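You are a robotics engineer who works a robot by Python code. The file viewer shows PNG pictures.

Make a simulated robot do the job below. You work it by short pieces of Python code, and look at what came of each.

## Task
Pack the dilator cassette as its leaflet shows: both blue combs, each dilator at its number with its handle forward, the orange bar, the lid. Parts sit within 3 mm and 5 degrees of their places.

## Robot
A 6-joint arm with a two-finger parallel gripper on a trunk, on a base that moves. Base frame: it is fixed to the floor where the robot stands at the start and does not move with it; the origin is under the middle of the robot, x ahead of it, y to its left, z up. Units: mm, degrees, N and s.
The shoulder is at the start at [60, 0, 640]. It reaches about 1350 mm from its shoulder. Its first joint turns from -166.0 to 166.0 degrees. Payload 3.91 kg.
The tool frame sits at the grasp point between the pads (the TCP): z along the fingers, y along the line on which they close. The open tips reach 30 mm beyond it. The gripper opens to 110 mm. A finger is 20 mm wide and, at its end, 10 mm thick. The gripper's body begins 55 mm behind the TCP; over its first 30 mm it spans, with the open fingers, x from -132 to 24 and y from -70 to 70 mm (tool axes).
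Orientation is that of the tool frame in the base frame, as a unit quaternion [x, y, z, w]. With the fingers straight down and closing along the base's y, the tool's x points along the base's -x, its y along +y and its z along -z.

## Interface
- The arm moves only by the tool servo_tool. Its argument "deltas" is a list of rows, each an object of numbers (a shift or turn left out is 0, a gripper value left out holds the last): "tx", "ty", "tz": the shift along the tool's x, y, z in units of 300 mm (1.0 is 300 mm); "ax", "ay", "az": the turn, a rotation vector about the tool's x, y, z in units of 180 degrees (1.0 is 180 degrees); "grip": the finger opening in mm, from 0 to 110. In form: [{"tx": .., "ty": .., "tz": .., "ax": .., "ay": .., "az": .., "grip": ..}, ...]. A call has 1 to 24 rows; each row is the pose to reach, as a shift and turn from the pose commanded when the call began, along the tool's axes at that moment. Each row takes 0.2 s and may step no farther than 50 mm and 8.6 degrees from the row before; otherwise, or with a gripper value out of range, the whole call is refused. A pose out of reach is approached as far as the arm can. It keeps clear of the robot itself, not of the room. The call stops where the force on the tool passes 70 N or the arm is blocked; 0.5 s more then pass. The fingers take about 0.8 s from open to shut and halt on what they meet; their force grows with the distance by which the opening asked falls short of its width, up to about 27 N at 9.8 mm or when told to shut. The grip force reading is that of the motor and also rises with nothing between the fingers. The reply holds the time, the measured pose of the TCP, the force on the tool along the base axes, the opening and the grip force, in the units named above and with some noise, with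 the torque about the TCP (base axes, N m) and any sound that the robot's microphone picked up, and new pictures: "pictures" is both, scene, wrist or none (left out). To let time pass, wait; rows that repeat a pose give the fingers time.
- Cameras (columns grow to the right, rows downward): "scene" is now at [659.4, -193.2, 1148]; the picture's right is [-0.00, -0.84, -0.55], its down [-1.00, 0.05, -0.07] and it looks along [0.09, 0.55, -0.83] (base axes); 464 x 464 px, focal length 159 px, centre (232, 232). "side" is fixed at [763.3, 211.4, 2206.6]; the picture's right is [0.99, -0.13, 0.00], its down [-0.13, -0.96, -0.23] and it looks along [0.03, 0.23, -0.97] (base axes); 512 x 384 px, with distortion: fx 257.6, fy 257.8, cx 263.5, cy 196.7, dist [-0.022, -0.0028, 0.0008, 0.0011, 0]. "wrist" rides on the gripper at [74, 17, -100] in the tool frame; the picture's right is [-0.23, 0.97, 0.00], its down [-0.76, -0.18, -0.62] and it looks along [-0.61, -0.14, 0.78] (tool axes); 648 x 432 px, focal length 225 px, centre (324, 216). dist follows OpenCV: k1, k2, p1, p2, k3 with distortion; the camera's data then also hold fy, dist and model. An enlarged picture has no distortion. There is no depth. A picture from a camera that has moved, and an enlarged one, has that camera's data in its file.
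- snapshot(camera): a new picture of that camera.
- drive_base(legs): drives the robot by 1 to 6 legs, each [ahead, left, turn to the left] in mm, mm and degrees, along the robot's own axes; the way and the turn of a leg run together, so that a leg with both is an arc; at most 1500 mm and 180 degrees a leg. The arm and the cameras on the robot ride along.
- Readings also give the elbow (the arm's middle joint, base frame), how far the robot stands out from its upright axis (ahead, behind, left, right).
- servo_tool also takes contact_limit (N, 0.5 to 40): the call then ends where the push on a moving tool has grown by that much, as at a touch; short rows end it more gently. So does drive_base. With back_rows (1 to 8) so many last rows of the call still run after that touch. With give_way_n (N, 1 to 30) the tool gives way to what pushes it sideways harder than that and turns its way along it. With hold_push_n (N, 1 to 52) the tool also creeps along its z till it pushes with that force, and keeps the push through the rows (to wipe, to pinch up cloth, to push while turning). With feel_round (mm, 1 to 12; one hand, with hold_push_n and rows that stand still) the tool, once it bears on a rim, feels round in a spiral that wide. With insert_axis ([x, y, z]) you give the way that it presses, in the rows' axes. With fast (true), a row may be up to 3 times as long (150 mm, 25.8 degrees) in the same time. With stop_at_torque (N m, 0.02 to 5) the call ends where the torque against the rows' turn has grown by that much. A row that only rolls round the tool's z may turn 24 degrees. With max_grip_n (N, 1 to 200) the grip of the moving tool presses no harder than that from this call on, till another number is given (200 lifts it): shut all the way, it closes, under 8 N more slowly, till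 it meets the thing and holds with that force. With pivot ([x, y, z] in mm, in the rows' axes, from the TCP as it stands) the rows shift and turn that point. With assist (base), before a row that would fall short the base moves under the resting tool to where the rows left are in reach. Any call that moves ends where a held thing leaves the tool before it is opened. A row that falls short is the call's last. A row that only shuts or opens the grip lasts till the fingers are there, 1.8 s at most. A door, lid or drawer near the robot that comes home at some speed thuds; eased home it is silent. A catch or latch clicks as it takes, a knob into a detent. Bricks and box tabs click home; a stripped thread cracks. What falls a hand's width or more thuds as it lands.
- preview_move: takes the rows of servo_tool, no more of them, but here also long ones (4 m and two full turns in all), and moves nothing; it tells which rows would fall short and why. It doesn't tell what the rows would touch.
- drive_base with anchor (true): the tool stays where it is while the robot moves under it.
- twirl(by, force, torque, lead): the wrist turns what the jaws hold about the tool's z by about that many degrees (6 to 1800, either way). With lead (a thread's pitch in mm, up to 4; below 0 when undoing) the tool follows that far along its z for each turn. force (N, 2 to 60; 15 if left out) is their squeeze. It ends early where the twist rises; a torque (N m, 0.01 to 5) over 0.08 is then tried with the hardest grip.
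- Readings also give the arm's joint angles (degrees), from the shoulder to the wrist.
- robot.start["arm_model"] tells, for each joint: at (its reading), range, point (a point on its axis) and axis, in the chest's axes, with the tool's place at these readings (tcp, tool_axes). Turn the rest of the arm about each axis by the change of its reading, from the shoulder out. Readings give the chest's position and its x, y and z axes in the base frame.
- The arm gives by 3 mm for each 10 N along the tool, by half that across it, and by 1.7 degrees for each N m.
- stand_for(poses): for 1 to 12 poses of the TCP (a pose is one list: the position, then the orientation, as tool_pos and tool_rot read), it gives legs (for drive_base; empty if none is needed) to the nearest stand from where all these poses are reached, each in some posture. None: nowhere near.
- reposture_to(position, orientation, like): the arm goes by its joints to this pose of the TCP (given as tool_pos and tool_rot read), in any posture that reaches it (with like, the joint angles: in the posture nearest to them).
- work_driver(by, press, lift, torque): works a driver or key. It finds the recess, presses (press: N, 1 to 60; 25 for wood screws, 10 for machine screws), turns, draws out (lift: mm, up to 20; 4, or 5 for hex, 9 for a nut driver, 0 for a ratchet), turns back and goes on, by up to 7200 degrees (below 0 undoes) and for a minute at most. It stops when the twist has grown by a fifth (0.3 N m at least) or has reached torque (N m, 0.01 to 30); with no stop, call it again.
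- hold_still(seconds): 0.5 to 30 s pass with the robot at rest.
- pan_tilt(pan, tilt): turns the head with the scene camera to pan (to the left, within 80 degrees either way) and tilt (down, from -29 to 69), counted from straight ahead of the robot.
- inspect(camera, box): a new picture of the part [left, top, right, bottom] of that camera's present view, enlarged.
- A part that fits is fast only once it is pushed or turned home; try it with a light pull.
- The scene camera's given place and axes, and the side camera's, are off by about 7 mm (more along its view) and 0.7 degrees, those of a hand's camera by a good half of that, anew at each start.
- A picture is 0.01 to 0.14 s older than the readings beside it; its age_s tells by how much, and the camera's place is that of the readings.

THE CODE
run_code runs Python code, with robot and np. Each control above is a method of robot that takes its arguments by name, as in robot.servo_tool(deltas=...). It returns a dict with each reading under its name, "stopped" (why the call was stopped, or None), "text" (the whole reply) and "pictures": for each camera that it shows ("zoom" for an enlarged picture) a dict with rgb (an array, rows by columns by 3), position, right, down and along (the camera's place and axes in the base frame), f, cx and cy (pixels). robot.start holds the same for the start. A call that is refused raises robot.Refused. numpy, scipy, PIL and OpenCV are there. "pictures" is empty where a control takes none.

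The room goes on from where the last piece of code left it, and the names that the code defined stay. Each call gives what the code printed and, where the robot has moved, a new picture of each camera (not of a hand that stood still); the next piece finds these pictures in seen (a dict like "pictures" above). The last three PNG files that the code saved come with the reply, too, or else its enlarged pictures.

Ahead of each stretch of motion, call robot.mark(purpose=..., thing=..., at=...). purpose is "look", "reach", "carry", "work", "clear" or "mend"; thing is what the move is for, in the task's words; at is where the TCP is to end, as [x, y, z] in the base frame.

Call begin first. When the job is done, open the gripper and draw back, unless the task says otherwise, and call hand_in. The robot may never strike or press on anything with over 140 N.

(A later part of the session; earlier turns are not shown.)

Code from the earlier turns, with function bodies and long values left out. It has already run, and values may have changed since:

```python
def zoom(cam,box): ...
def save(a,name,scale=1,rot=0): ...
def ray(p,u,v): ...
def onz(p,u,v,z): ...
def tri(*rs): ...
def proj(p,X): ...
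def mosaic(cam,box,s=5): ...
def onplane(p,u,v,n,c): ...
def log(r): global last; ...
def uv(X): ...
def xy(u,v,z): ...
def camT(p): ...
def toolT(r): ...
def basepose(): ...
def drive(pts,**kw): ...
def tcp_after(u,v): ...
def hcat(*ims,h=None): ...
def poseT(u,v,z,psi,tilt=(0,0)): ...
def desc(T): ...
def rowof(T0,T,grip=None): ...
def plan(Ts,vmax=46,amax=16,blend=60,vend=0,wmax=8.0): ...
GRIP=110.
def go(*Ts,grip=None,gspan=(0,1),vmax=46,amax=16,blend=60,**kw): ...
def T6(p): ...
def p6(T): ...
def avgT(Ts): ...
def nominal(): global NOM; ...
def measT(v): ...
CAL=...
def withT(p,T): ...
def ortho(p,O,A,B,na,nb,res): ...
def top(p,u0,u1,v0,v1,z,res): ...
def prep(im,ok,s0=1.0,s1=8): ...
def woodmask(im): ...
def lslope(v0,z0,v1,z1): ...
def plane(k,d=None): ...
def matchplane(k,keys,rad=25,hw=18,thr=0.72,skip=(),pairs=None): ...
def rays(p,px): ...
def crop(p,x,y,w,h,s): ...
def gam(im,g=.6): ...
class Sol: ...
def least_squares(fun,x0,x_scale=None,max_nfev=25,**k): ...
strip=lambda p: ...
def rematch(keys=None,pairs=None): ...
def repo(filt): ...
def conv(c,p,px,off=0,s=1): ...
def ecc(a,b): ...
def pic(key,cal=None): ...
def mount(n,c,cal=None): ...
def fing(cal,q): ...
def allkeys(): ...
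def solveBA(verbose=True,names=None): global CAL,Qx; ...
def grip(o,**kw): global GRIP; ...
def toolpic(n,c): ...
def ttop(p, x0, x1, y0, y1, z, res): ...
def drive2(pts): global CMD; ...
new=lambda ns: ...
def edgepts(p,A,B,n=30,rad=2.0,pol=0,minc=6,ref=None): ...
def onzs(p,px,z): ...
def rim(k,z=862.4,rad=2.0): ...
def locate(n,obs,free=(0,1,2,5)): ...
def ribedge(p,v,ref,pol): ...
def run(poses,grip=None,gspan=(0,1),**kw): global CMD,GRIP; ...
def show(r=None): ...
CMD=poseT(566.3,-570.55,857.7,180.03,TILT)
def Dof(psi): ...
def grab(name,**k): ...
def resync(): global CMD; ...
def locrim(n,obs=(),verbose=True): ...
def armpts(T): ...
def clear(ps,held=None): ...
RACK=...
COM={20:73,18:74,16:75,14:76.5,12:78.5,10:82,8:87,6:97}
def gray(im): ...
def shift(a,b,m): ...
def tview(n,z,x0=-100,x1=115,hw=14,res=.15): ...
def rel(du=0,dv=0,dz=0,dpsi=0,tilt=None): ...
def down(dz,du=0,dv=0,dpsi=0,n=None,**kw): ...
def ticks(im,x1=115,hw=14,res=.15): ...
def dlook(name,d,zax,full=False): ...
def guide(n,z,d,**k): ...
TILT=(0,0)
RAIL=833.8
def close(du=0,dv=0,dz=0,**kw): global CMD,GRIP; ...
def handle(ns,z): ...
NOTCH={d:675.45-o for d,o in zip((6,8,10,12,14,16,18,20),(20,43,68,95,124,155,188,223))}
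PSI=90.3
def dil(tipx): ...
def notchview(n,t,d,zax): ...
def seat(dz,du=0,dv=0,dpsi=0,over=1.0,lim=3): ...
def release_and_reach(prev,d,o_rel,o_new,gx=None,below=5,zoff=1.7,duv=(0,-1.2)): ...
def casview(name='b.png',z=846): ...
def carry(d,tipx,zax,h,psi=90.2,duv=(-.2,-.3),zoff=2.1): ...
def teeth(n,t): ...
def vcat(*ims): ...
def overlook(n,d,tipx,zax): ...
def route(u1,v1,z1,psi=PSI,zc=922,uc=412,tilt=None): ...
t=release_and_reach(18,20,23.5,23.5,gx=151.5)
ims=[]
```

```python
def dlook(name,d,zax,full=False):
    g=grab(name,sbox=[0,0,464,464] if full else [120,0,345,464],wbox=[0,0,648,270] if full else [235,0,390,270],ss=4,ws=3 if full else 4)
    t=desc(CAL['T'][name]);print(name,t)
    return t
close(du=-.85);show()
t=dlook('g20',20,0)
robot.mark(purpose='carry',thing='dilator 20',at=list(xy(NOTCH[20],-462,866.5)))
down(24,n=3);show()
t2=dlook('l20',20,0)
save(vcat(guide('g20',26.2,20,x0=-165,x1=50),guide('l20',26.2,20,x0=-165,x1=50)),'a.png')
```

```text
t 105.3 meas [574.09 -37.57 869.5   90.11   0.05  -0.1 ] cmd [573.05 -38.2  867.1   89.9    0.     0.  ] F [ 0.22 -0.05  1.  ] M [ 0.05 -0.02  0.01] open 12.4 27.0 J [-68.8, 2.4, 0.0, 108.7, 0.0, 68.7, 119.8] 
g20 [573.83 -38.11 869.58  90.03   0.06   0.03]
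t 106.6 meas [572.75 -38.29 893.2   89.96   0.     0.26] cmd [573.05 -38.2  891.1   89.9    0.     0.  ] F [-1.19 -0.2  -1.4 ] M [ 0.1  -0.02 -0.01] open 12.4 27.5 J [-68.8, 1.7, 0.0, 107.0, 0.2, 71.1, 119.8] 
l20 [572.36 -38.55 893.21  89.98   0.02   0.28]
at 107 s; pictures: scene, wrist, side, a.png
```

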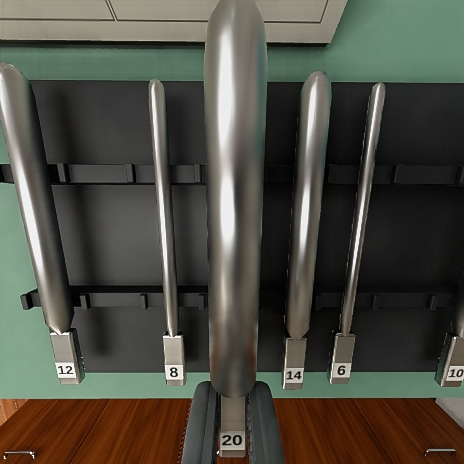

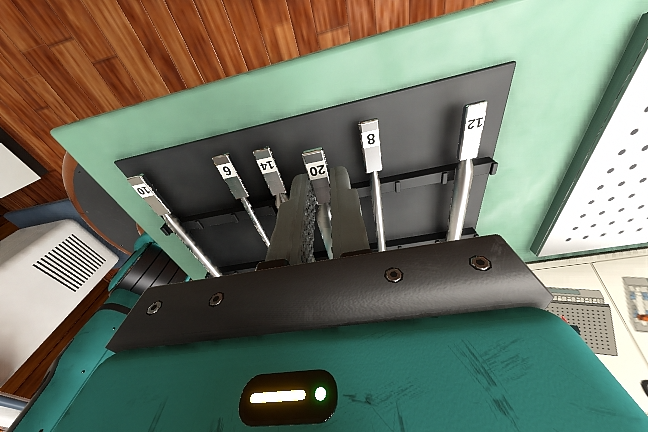

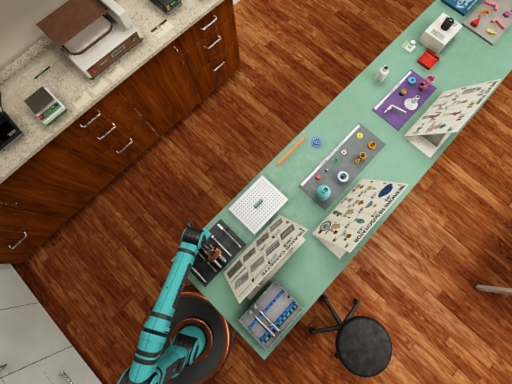

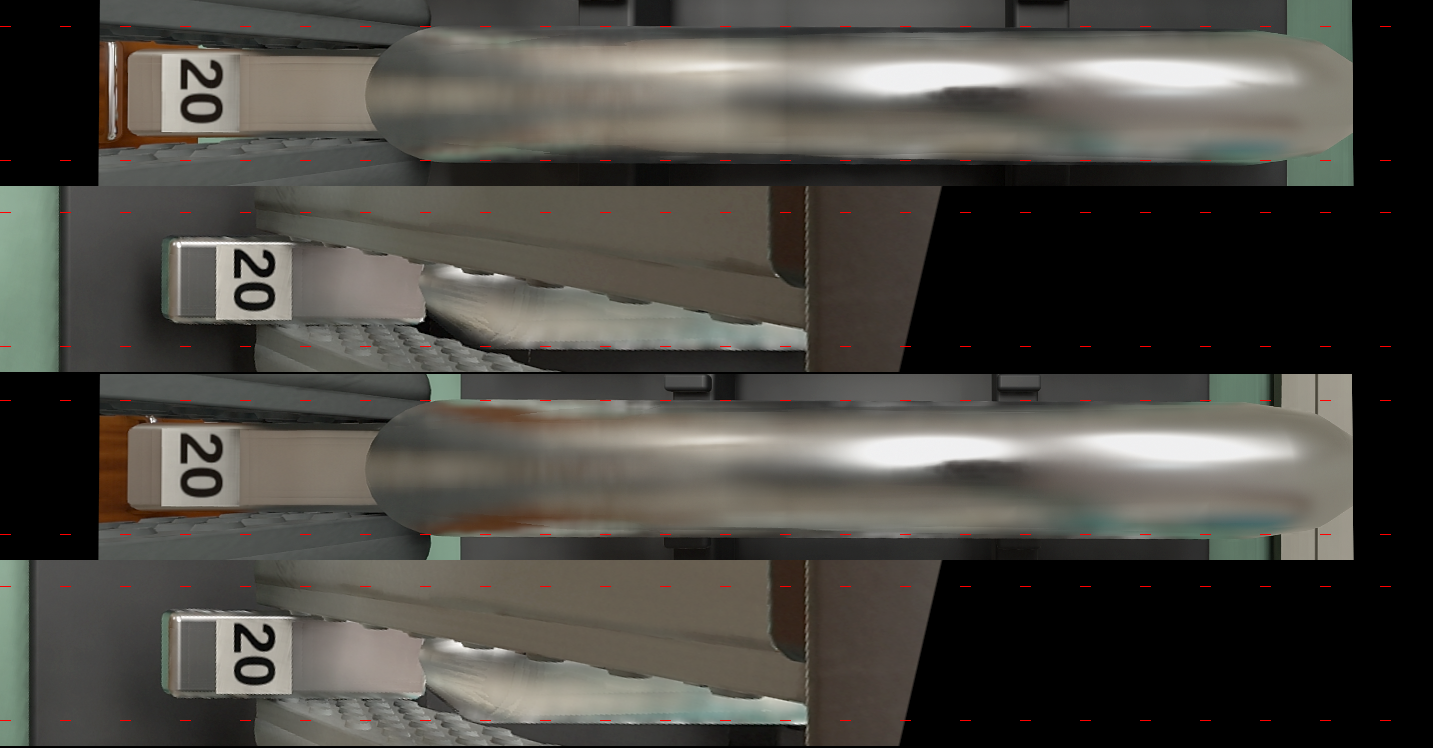

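```python
for k in NOTCH: NOTCH[k]+=0.5
t=carry(20,-150.8,25.8,7.5,psi=90.3,duv=(0,0))
def rollview(n,us,z=845):
    ims=[]
    for d in us:
        zz=850.4-d/2+2.7
        ims.append(vcat(*[gam(top(pic(n+'/'+c),NOTCH[d]-10,NOTCH[d]+10,-460,-432,zz,.08),.8) for c in('scene','wrist')]))
    return np.concatenate(ims,1)
save(rollview('o20',[18,16]),'b.png')
```

```text
18 {'fingers': 49, 'body': 26, 'wcam': 20, 'head': 43, 'head2': 44, 'held': 20, 'fore': 52, 'wrist': 39}
t 110.7 meas [ 451.71 -461.43  880.7    90.11    0.      0.  ] cmd [ 452.35 -461.9   879.6    90.3     0.      0.  ] F [ 0.11 -0.34 -2.2 ] M [0.15 0.02 0.01] open 12.4 27.1 J [-21.6, -15.6, 0.0, 124.7, 0.0, 70.8, 72.7] 
o20 [ 452.43 -461.66  881.78   90.02    0.05    0.  ]
s2 -0.10; s3 0.26; w0 0.10; w1 -0.08; w2 -0.11; w3 0.29; w4 0.16; w5 -0.12; 
located [ 452.64 -461.47  881.26   90.05    0.06    0.02] +- [0.09 0.12 0.19]
need du rear -0.41 front -0.35  dv -0.44  dz -15.04
at 111 s; pictures: scene, wrist, side, a.png, b.png
```

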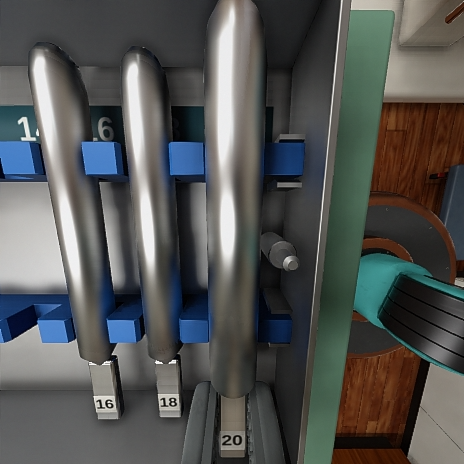

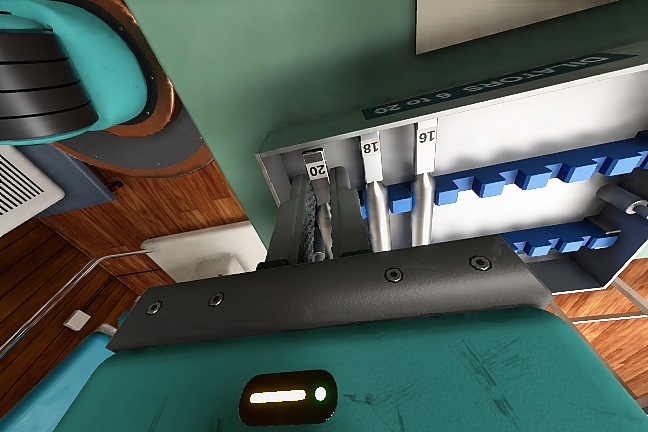

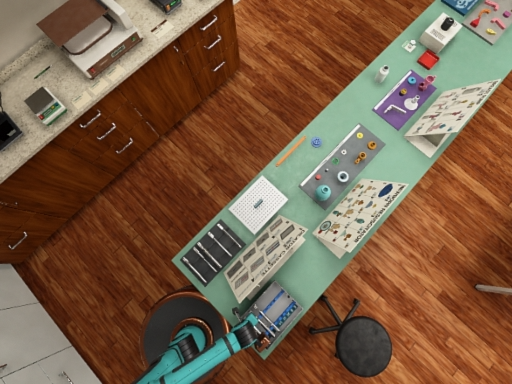

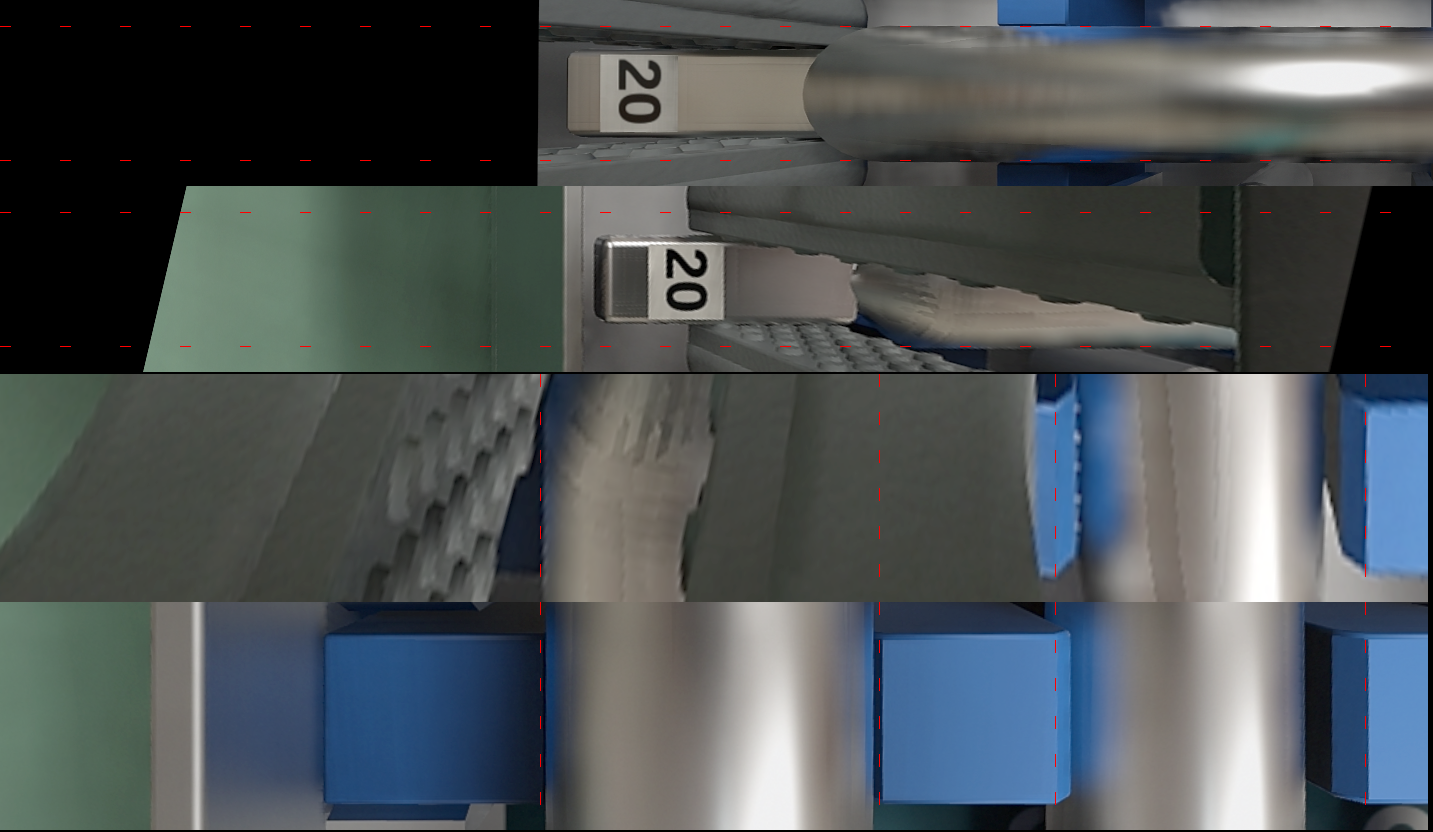

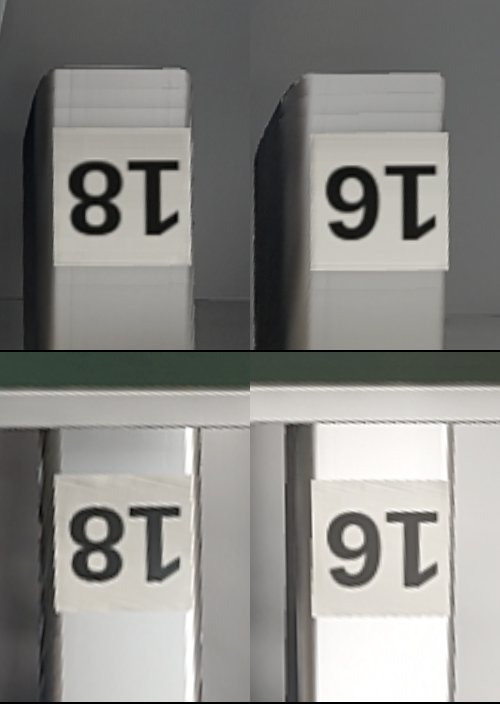

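```python
for k in NOTCH: NOTCH[k]+=0.15
seat(15.0,du=.25,dv=-.4,dpsi=.05,over=1.8,lim=4.5);show()
t=overlook('s20',20,-150.8,25.8)
save(guide('s20',25.8,20,x0=-165,x1=50),'a.png',.6)
```

```text
t 112.7 meas [ 452.15 -461.52  866.9    90.11    0.      0.  ] cmd [ 452.6  -462.3   865.8    90.35    0.      0.  ] F [-0.14 -0.02 -1.9 ] M [ 0.14  0.02 -0.02] open 12.4 26.6 J [-21.5, -15.2, 0.0, 126.0, 0.0, 69.0, 72.6] ['stopped in row 6: the force on the tool changed by as much as was asked; the commanded pos']
s20 [ 451.87 -462.17  866.35   90.02    0.04    0.04]
s2 -0.00; w2 -0.08; w3 0.41; w4 0.15; w5 -0.11; 
located [ 452.74 -462.05  866.11   90.02    0.04    0.04] +- [0.15 0.2  0.36]
need du rear -0.29 front -0.27  dv 0.13  dz 0.14
at 113 s; pictures: scene, wrist, side, a.png
```

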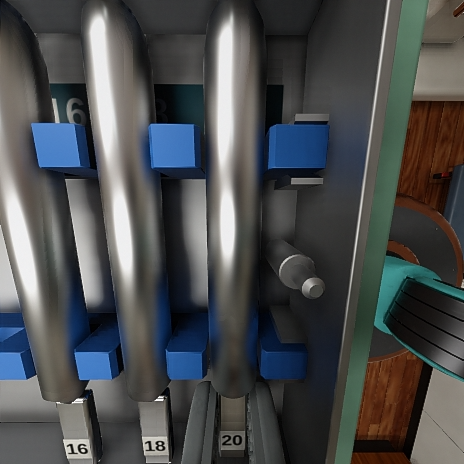

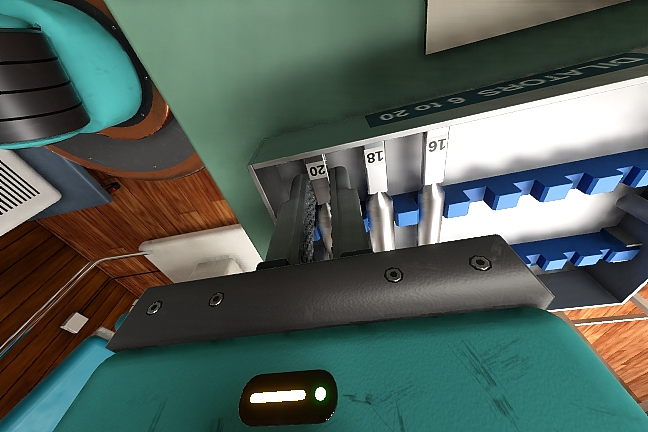

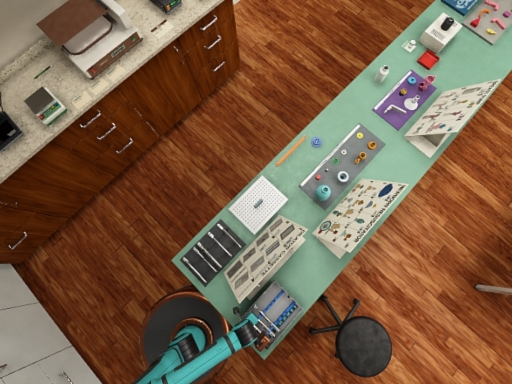

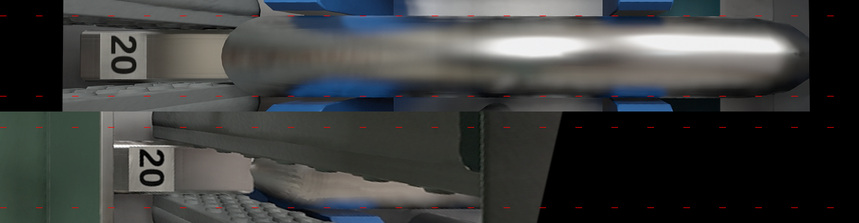

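```python
def letgo(o):
    global GRIP
    w=last['opening'];rows=([{'grip':float(w-3.4)}] if w>7 else [])+[{'grip':float(o)}]
    r=log(robot.servo_tool(deltas=rows));GRIP=o;return r
def release_and_reach(prev,d,o_rel,o_new,gx=None,below=5,zoff=2.0,duv=(0,-.5)):
    t=desc(CMD)
    robot.mark(purpose='clear',thing='dilator %d'%prev,at=list(xy(t[0],t[1],922)))
    letgo(o_rel);show()
    dlook('r%d'%prev,prev,0)
    assert abs(last['opening']-o_rel)<1.2
    u,vc=RACK[d];vg=vc-88+(gx or COM[d]);zg=RAIL+d/2-below+30
    ps=route(u+duv[0],vg+duv[1],zg-zoff,psi=89.9)
    c=clear(ps);print(len(ps),c)
    assert min(c.values())>15 and len(ps)<=24
    robot.mark(purpose='reach',thing='dilator %d'%d,at=list(xy(u,vg,zg)))
    run(ps,grip=o_new,gspan=(.4,1));show()
    t=dlook('a%d'%d,d,0);return t
t=release_and_reach(20,6,17.5,19,gx=97.3,below=3.2)
save(guide('a6',t[2]-RAIL-3,6,x0=-115,x1=100),'a.png');casview(z=842)
```

```text
t 113.6 meas [ 451.75 -461.71  866.9    90.22    0.      0.  ] cmd [ 452.6  -462.3   865.8    90.35    0.      0.  ] F [0.55 0.2  0.4 ] M [ 0.01 -0.03 -0.02] open 17.6 0.1 J [-21.5, -15.2, 0.0, 126.0, 0.0, 69.1, 72.4] ['mean force: [-0.32, -0.02, -0.75]']
r20 [ 451.48 -462.32  866.39   90.21   -0.03    0.03]
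17 {'fingers': 45, 'body': 25, 'wcam': 19, 'head': 42, 'head2': 49, 'fore': 51, 'wrist': 38}
t 117.5 meas [504.21 -90.16 863.5   89.7   -0.1   -0.05] cmd [502.6 -91.8 861.6  89.9   0.    0. ] F [-0.95 -0.39 -0.2 ] M [-0.    0.01 -0.01] open 17.6 0.0 J [-67.7, -5.6, 0.0, 118.0, 0.0, 67.6, 119.0] 
a6 [503.16 -90.39 862.56  89.74  -0.03   0.01]
at 118 s; pictures: scene, wrist, side, a.png, b.png
```

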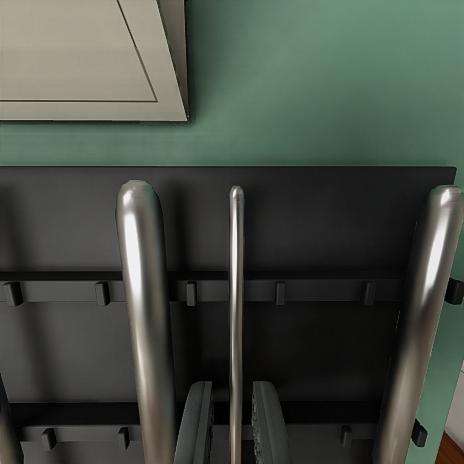

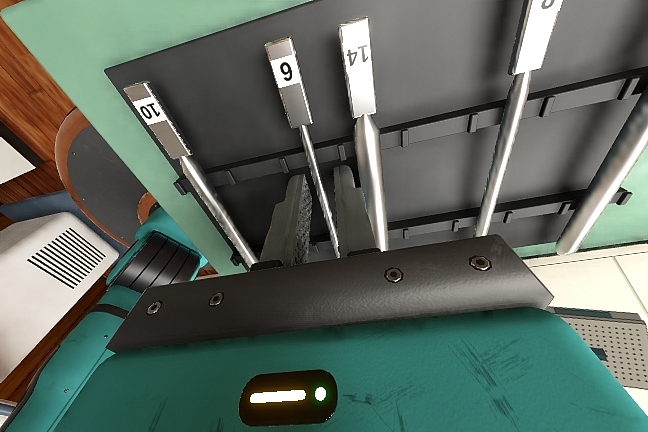

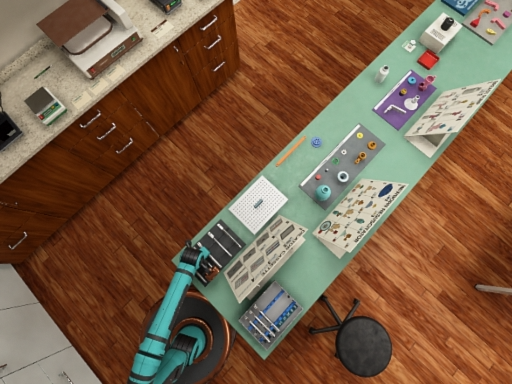

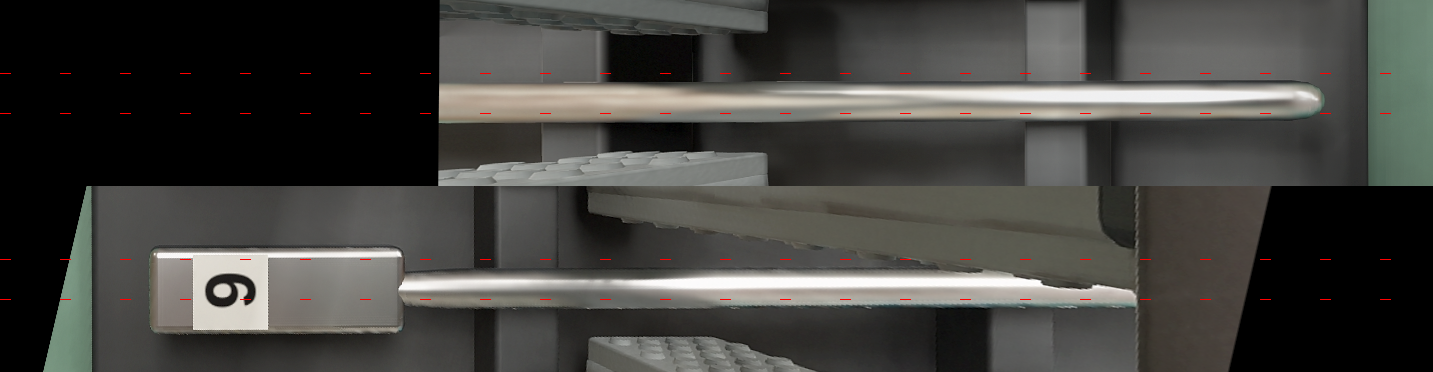

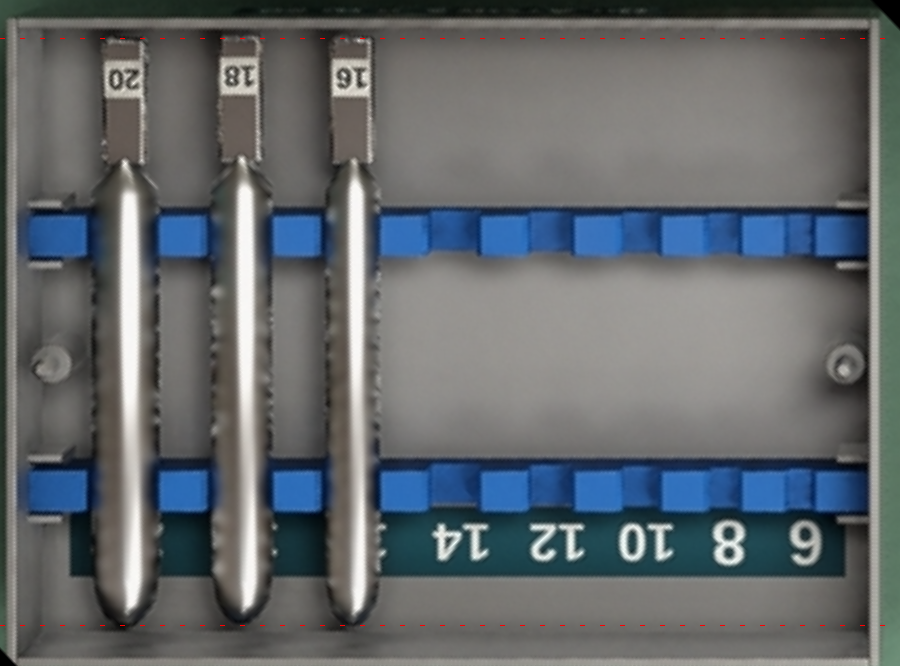

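```python
close(du=-1.2,dv=-1.2,dz=.8);show()
t=dlook('g6',6,0)
im=guide('g6',26.7,6,x0=-115,x1=100)
assert 4<last['opening']<7
def overlook(n,d,tipx,zax):
    dlook(n,d,0,True);t=locrim(n);T=CAL['T'][n]
    ax=lambda x:uv((T@[x,0,zax,1])[:3])
    xr,xf=-570.8-t[1],-494.5-t[1]
    print('need du rear %.2f front %.2f  dv %.2f  dz %.2f'%(NOTCH[d]-ax(xr)[0],NOTCH[d]-ax(xf)[0],-612.7-ax(tipx)[1],850.4-d/2-ax((xr+xf)/2)[2]))
    save(vcat(guide(n,zax,d,x0=-115,x1=100),teeth(n,t)),'a.png');return t
t=carry(6,-97.4,26.7,10,psi=90.3,duv=(-.3,0))
save(im,'b.png')
```

```text
t 118.2 meas [501.35 -91.98 861.9   89.7   -0.1   -0.05] cmd [501.4 -93.  862.4  89.9   0.    0. ] F [ 0.47  0.27 -1.2 ] M [0.04 0.   0.  ] open 4.8 26.6 J [-67.6, -5.8, 0.0, 118.1, 0.0, 67.7, 118.9] 
g6 [501.52 -91.69 862.69  89.78  -0.07  -0.03]
22 {'fingers': 69, 'body': 32, 'wcam': 23, 'head': 44, 'head2': 50, 'held': 24, 'fore': 58, 'wrist': 45}
t 123.3 meas [ 654.53 -514.96  882.6    90.22    0.      0.  ] cmd [ 655.2 -515.3  883.    90.3    0.     0. ] F [-1.19  0.44  0.2 ] M [-0.01  0.02 -0.03] open 4.8 26.9 J [-22.5, 4.6, 0.0, 104.7, 0.0, 70.7, 73.3] 
o6 [ 654.59 -514.97  882.75   90.23   -0.01    0.03]
s0 -0.03; s1 0.03; s6 -0.01; s7 0.06; w0 0.04; w1 -0.02; w2 0.03; w3 -1.01; w4 -0.22; w5 0.08; 
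located [ 655.14 -514.72  882.9    90.26   -0.      0.  ] +- [0.05 0.05 0.12]
need du rear 0.11 front 0.46  dv -0.58  dz -8.80
at 123 s; pictures: scene, wrist, side, a.png, b.png
```

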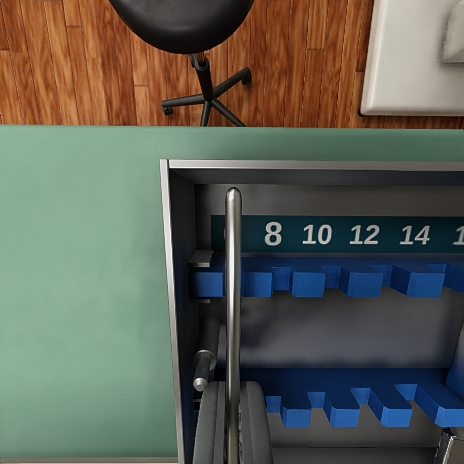

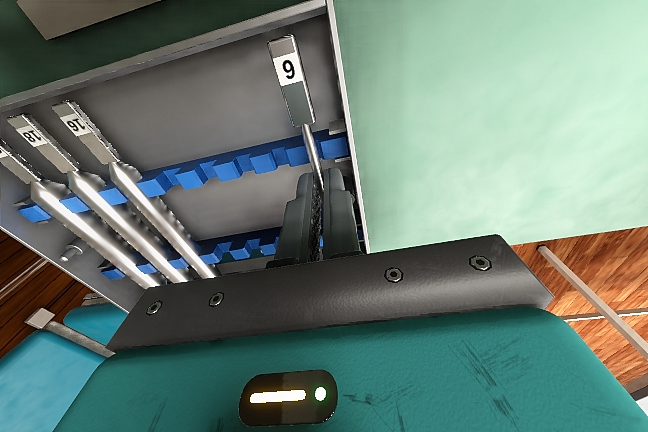

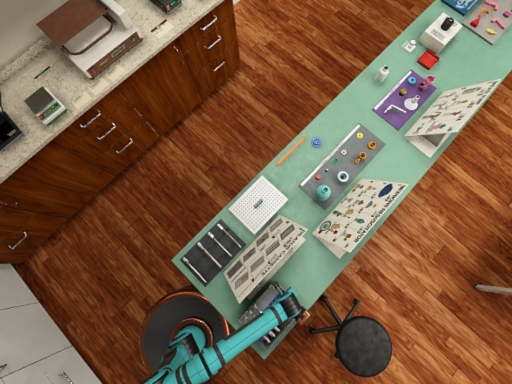

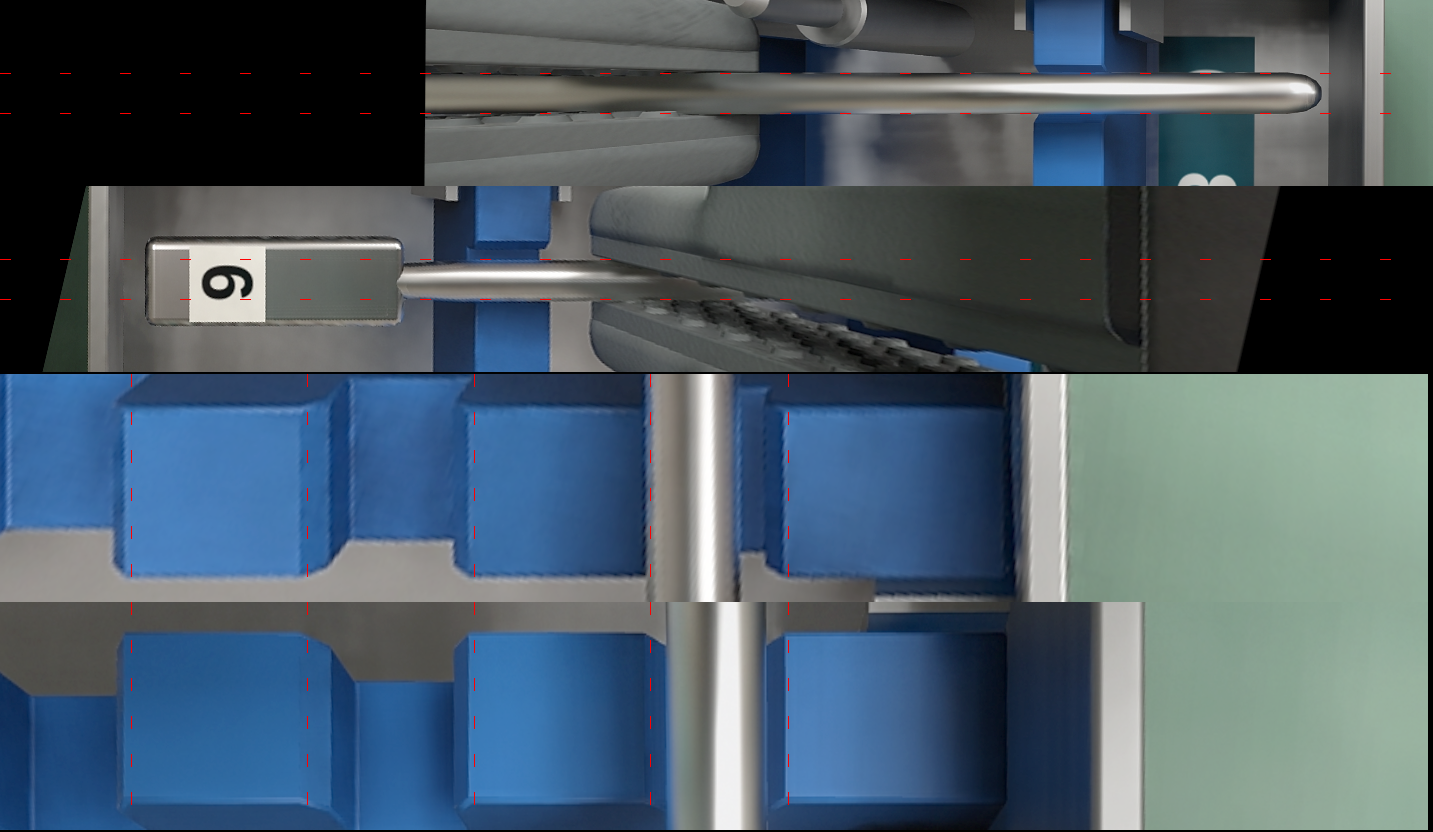

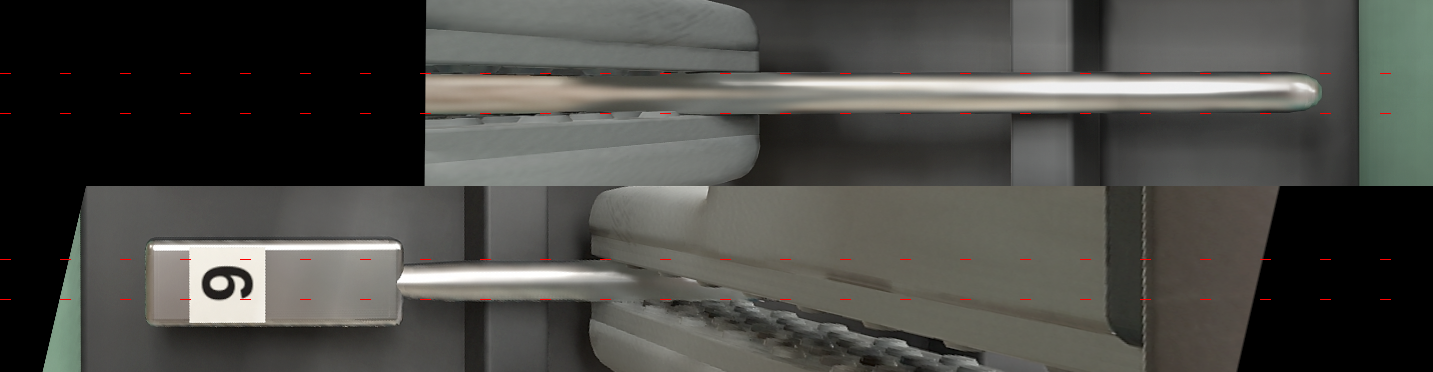

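```python
for k in NOTCH: NOTCH[k]-=0.35*(20-k)/14
seat(9.5,du=.15,dv=-.55,over=2.2,lim=4);show()
t=overlook('s6',6,-98.2,26.0)
save(guide('s6',26,6,x0=-115,x1=100),'a.png',.7)
```

```text
t 124.5 meas [ 655.34 -515.22  872.4    90.22    0.      0.  ] cmd [ 655.35 -515.85  871.3    90.3     0.      0.  ] F [-0.2  -1.37  2.  ] M [0.01 0.02 0.05] open 4.8 27.4 J [-22.4, 4.8, 0.0, 105.5, 0.0, 69.6, 73.2] 
s6 [ 654.73 -515.49  872.52   90.24   -0.02    0.01]
s0 -0.04; s1 0.03; s6 -0.02; s7 0.08; w0 0.03; w1 -0.01; w4 -0.23; w5 0.08; 
located [ 654.95 -515.35  872.88   90.25   -0.02   -0.01] +- [0.05 0.05 0.12]
need du rear -0.03 front 0.30  dv 0.85  dz 0.52
at 125 s; pictures: scene, wrist, side, a.png
```

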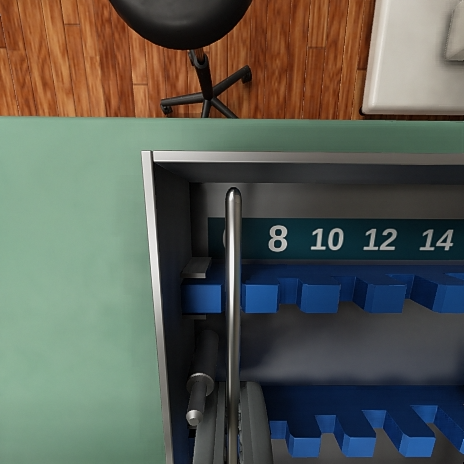

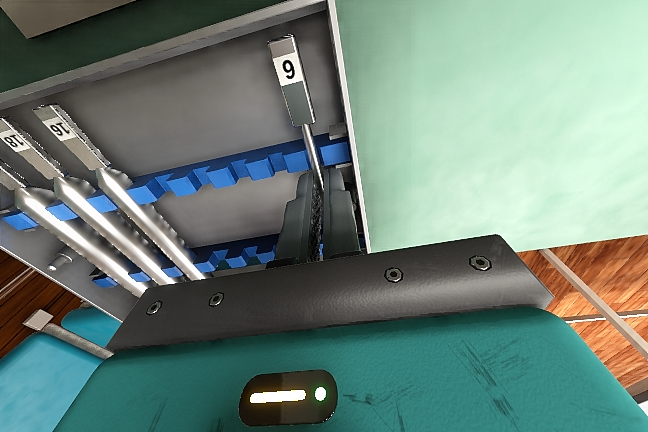

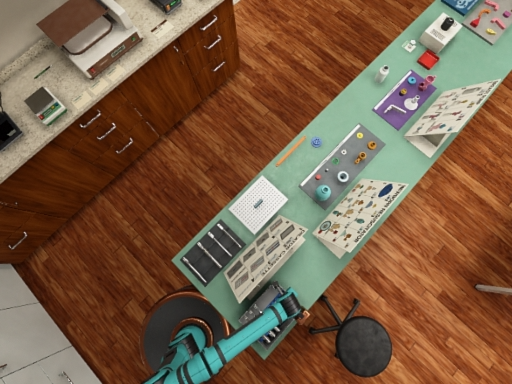

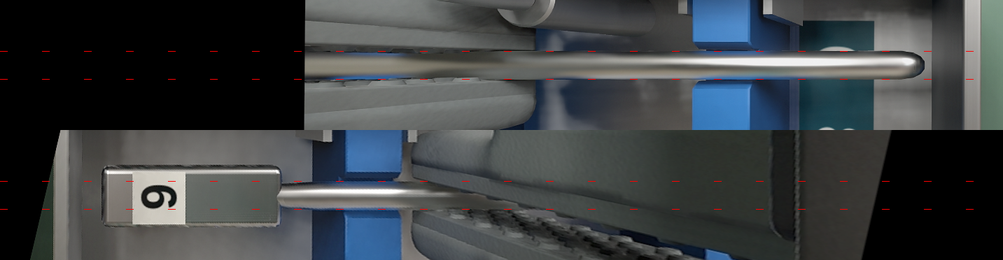

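```python
t=release_and_reach(6,8,11,20,below=3.8,zoff=1.4,duv=(-.3,-1.0))
def rackview(n,d,t):
    zr=t[2]-RAIL
    a=guide(n,zr-d/2,d,x0=-115,x1=100)
    b=np.concatenate([gam(ttop(toolpic(n,c),-115,100,d/2+.5,d/2+5,zr,.15),.5) for c in('scene','wrist')],0)
    return vcat(a,b)
save(vcat(rackview('a8',8,t),guide('r6',25.5,6,x0=-115,x1=100)),'a.png');casview(z=845)
```

```text
t 125.4 meas [ 655.7  -514.61  870.4    90.22    0.      0.  ] cmd [ 655.35 -515.85  871.3    90.3     0.      0.  ] F [ 0.06  0.08 -0.6 ] M [-0.03 -0.01  0.  ] open 10.7 0.1 J [-22.5, 4.9, 0.0, 105.6, 0.0, 69.3, 73.2] ['mean force: [0.14, -0.52, 0.74]']
r6 [ 655.07 -515.09  870.45   90.25    0.05    0.06]
24 {'fingers': 69, 'body': 32, 'wcam': 24, 'head': 33, 'head2': 41, 'fore': 57, 'wrist': 45}
t 130.7 meas [ 610.73 -101.63  863.4    89.7     0.1     0.05] cmd [ 609.7 -102.6  862.6   89.9    0.     0. ] F [ 0.64 -0.64 -0.1 ] M [0.   0.   0.01] open 19.7 0.1 J [-61.8, 2.8, 0.0, 108.9, 0.0, 67.9, 113.2] 
a8 [ 610.19 -102.3   862.91   89.67    0.23    0.11]
at 131 s; pictures: scene, wrist, side, a.png, b.png
```

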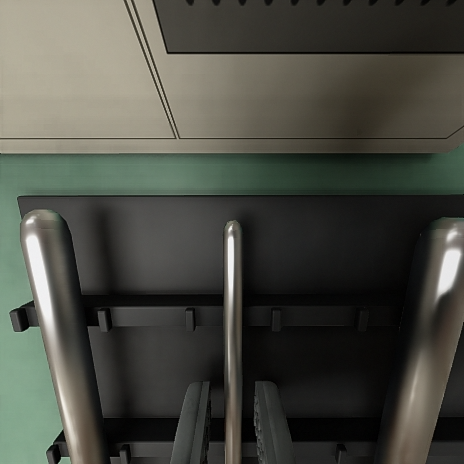

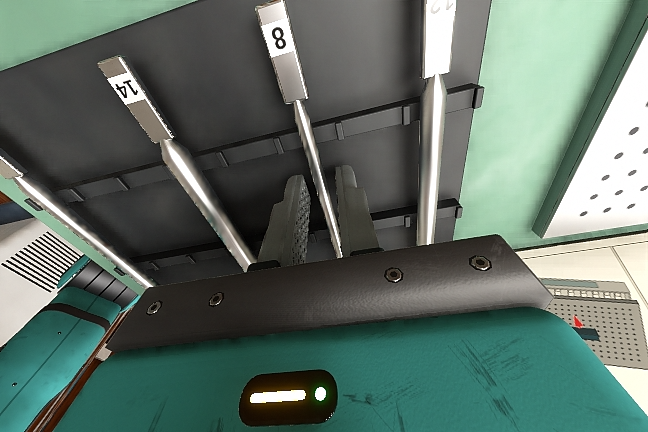

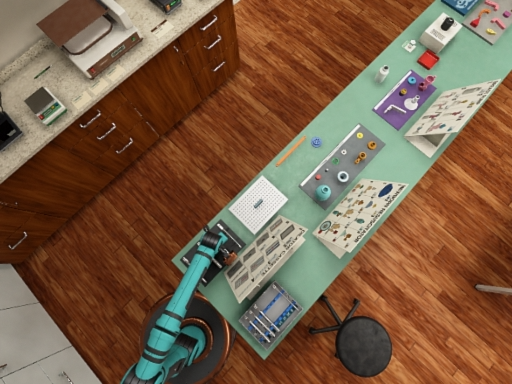

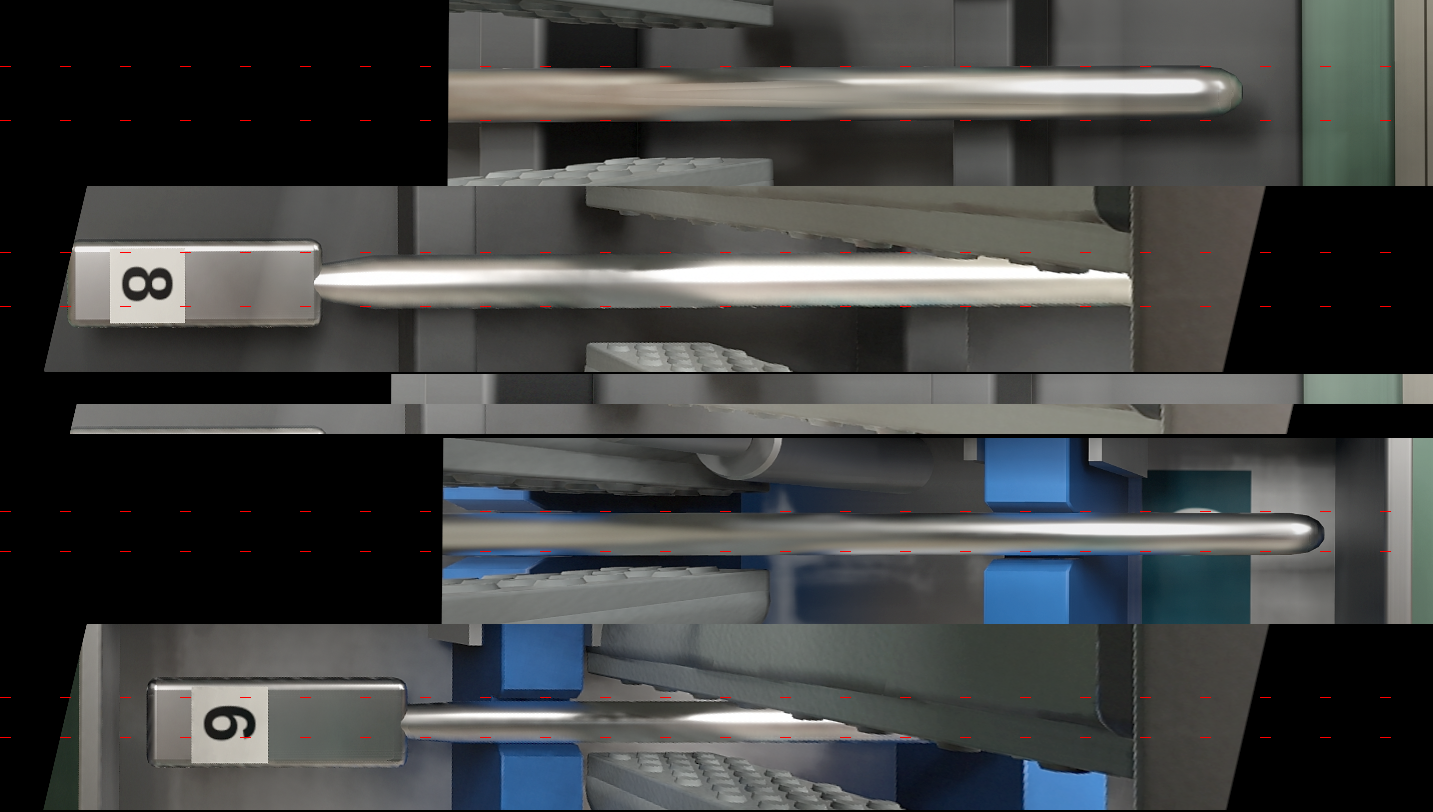

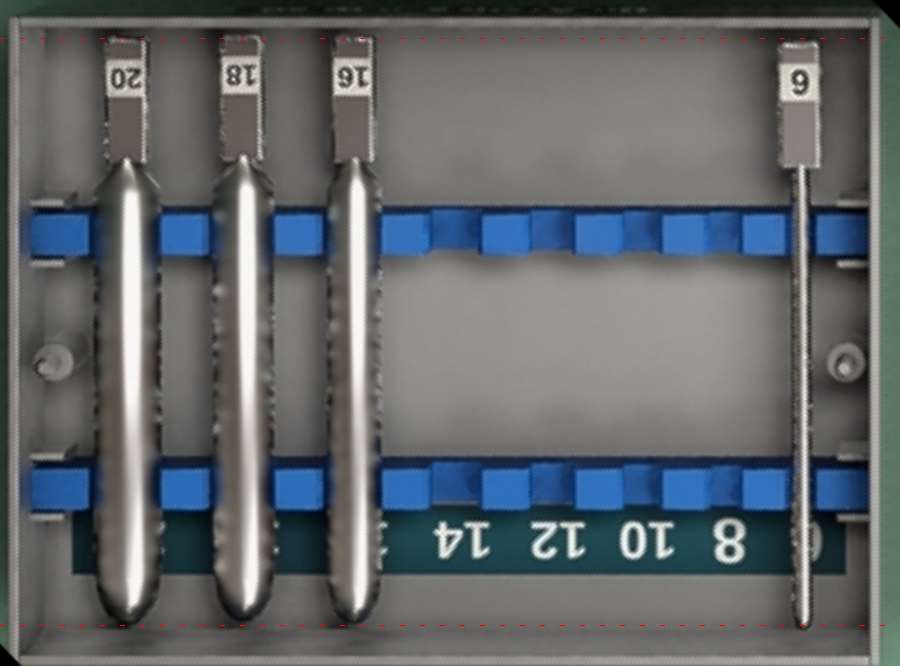

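```python
close(du=-.1,dz=1.0);show()
assert 6<last['opening']<9
t=dlook('g8',8,0);im=rackview('g8',8,t)[372:]
t=carry(8,-86.4,26.2,9.5,psi=90.15,duv=(-.1,-.4),zoff=.8)
save(im,'b.png')
```

```text
t 131.3 meas [ 611.   -101.45  863.6    89.7     0.1     0.05] cmd [ 609.6 -102.6  863.6   89.9    0.     0. ] F [-0.05  0.42  0.5 ] M [-0.01  0.01 -0.01] open 7.0 27.1 J [-61.8, 2.9, 0.0, 108.8, 0.0, 68.0, 113.2] 
g8 [ 610.49 -102.15  863.08   89.67    0.18    0.1 ]
23 {'fingers': 69, 'body': 32, 'wcam': 36, 'head': 36, 'head2': 40, 'held': 25, 'fore': 60, 'wrist': 47}
t 136.4 meas [ 632.41 -526.47  883.8    90.22   -0.05    0.1 ] cmd [ 632.1  -526.7   883.3    90.15    0.      0.  ] F [-0.75 -0.94 -0.4 ] M [-0.01  0.02 -0.01] open 6.9 27.0 J [-20.8, 2.9, 0.0, 106.6, 0.0, 70.5, 71.7] 
o8 [ 631.73 -527.13  883.7    90.19   -0.04    0.1 ]
s0 -0.08; s1 -0.02; s6 -0.01; s7 0.06; w0 0.04; w1 0.04; w2 0.96; w3 -0.05; w4 -0.24; w5 0.07; 
located [ 632.37 -526.96  883.56   90.12   -0.19    0.1 ] +- [0.05 0.07 0.08]
need du rear -0.18 front -0.02  dv 0.61  dz -10.95
at 136 s; pictures: scene, wrist, side, a.png, b.png
```

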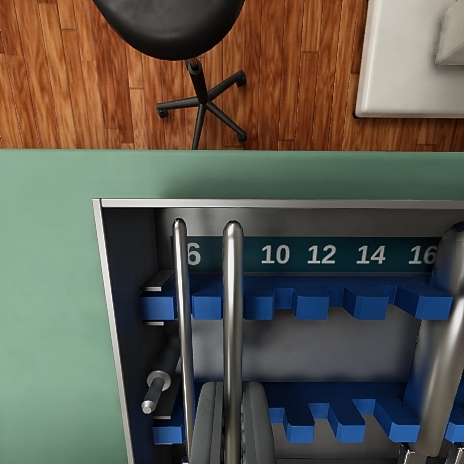

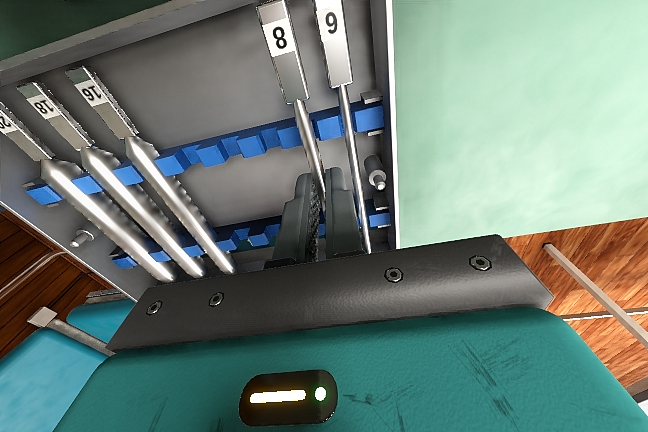

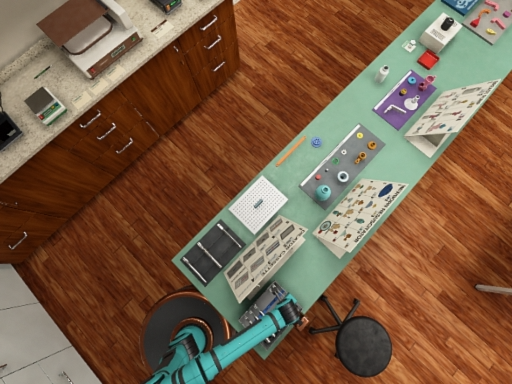

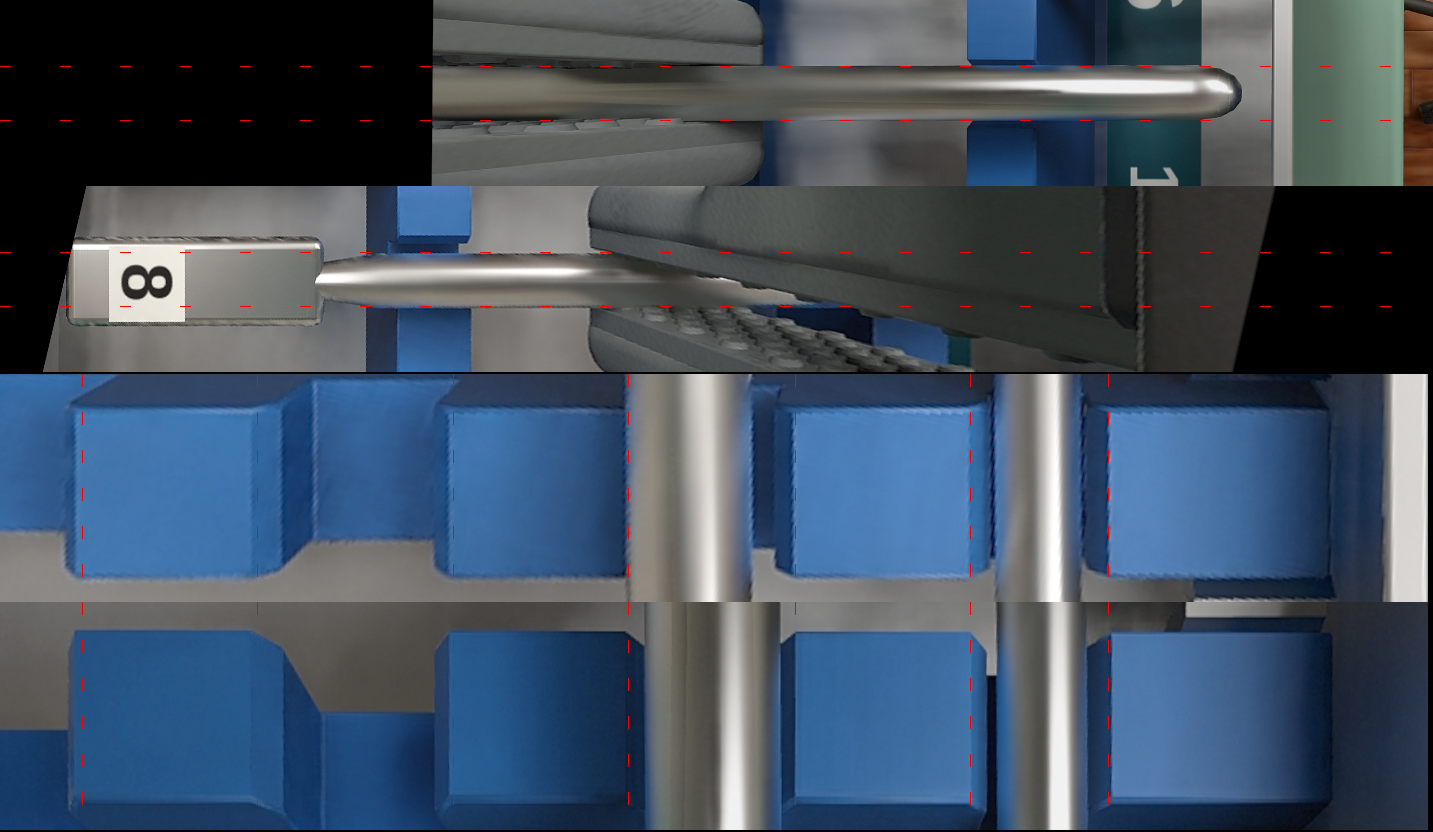

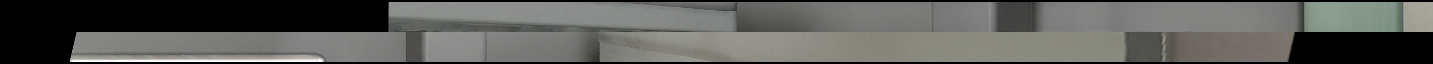

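```python
def seated(d,tipx,zax):
    n='s%d'%d;dlook(n,d,0,True);t=locrim(n,verbose=False);T=CAL['T'][n]
    X=uv((T@[0,0,zax,1])[:3]);e=np.array([X[0]-NOTCH[d],X[1]+tipx+612.7,X[2]-(850.4-d/2)]);print('seat error',e)
    return abs(e[0])<1 and abs(e[1])<1.5 and e[2]<1.0
NOTCH[8]-=.1;NOTCH[10]-=.3
seat(11.5,du=0,dv=.6,over=1.2,lim=4);show()
if seated(8,-86.4,25.6):
    t=release_and_reach(8,10,11.2,22,below=3.6,zoff=1.2,duv=(-.3,-1.0))
    save(vcat(rackview('a10',10,t),*[gam(ttop(toolpic(n,'wrist'),-115,100,-10,35,25,.15)) for n in('s8','r8')]),'a.png');casview(z=845)
```

```text
t 137.7 meas [ 631.88 -525.54  872.4    90.22   -0.15    0.05] cmd [ 632.1  -526.1   870.6    90.15    0.      0.  ] F [-0.39 -0.33 -0.8 ] M [ 0.03 -0.04 -0.01] open 6.9 27.1 J [-20.9, 3.1, 0.0, 107.6, 0.0, 69.3, 71.8] 
s8 [ 631.24 -526.08  872.07   90.15   -0.1     0.11]
seat error [-0.32  0.41 -0.35]
t 138.5 meas [ 631.73 -525.41  871.1    90.32   -0.05    0.1 ] cmd [ 632.1  -526.1   870.6    90.15    0.      0.  ] F [ 0.67 -0.28 -0.2 ] M [-0.02  0.    0.03] open 10.9 0.0 J [-20.8, 3.1, 0.0, 107.7, 0.1, 69.1, 71.7] ['mean force: [0.04, -0.12, 0.3]']
r8 [ 631.74 -526.1   870.93   90.18   -0.03    0.1 ]
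20 {'fingers': 62, 'body': 27, 'wcam': 33, 'head': 43, 'head2': 44, 'fore': 55, 'wrist': 42}
t 143.0 meas [ 430.42 -107.26  864.8    90.22    0.05    0.15] cmd [ 430.7 -107.8  864.    89.9    0.     0. ] F [ 0.12  0.8  -0.5 ] M [0.01 0.   0.  ] open 21.8 0.2 J [-70.3, -12.8, 0.0, 124.3, 0.0, 68.3, 121.2] 
a10 [ 429.94 -107.6   864.68   90.17    0.18    0.17]
at 143 s; pictures: scene, wrist, side, a.png, b.png
```

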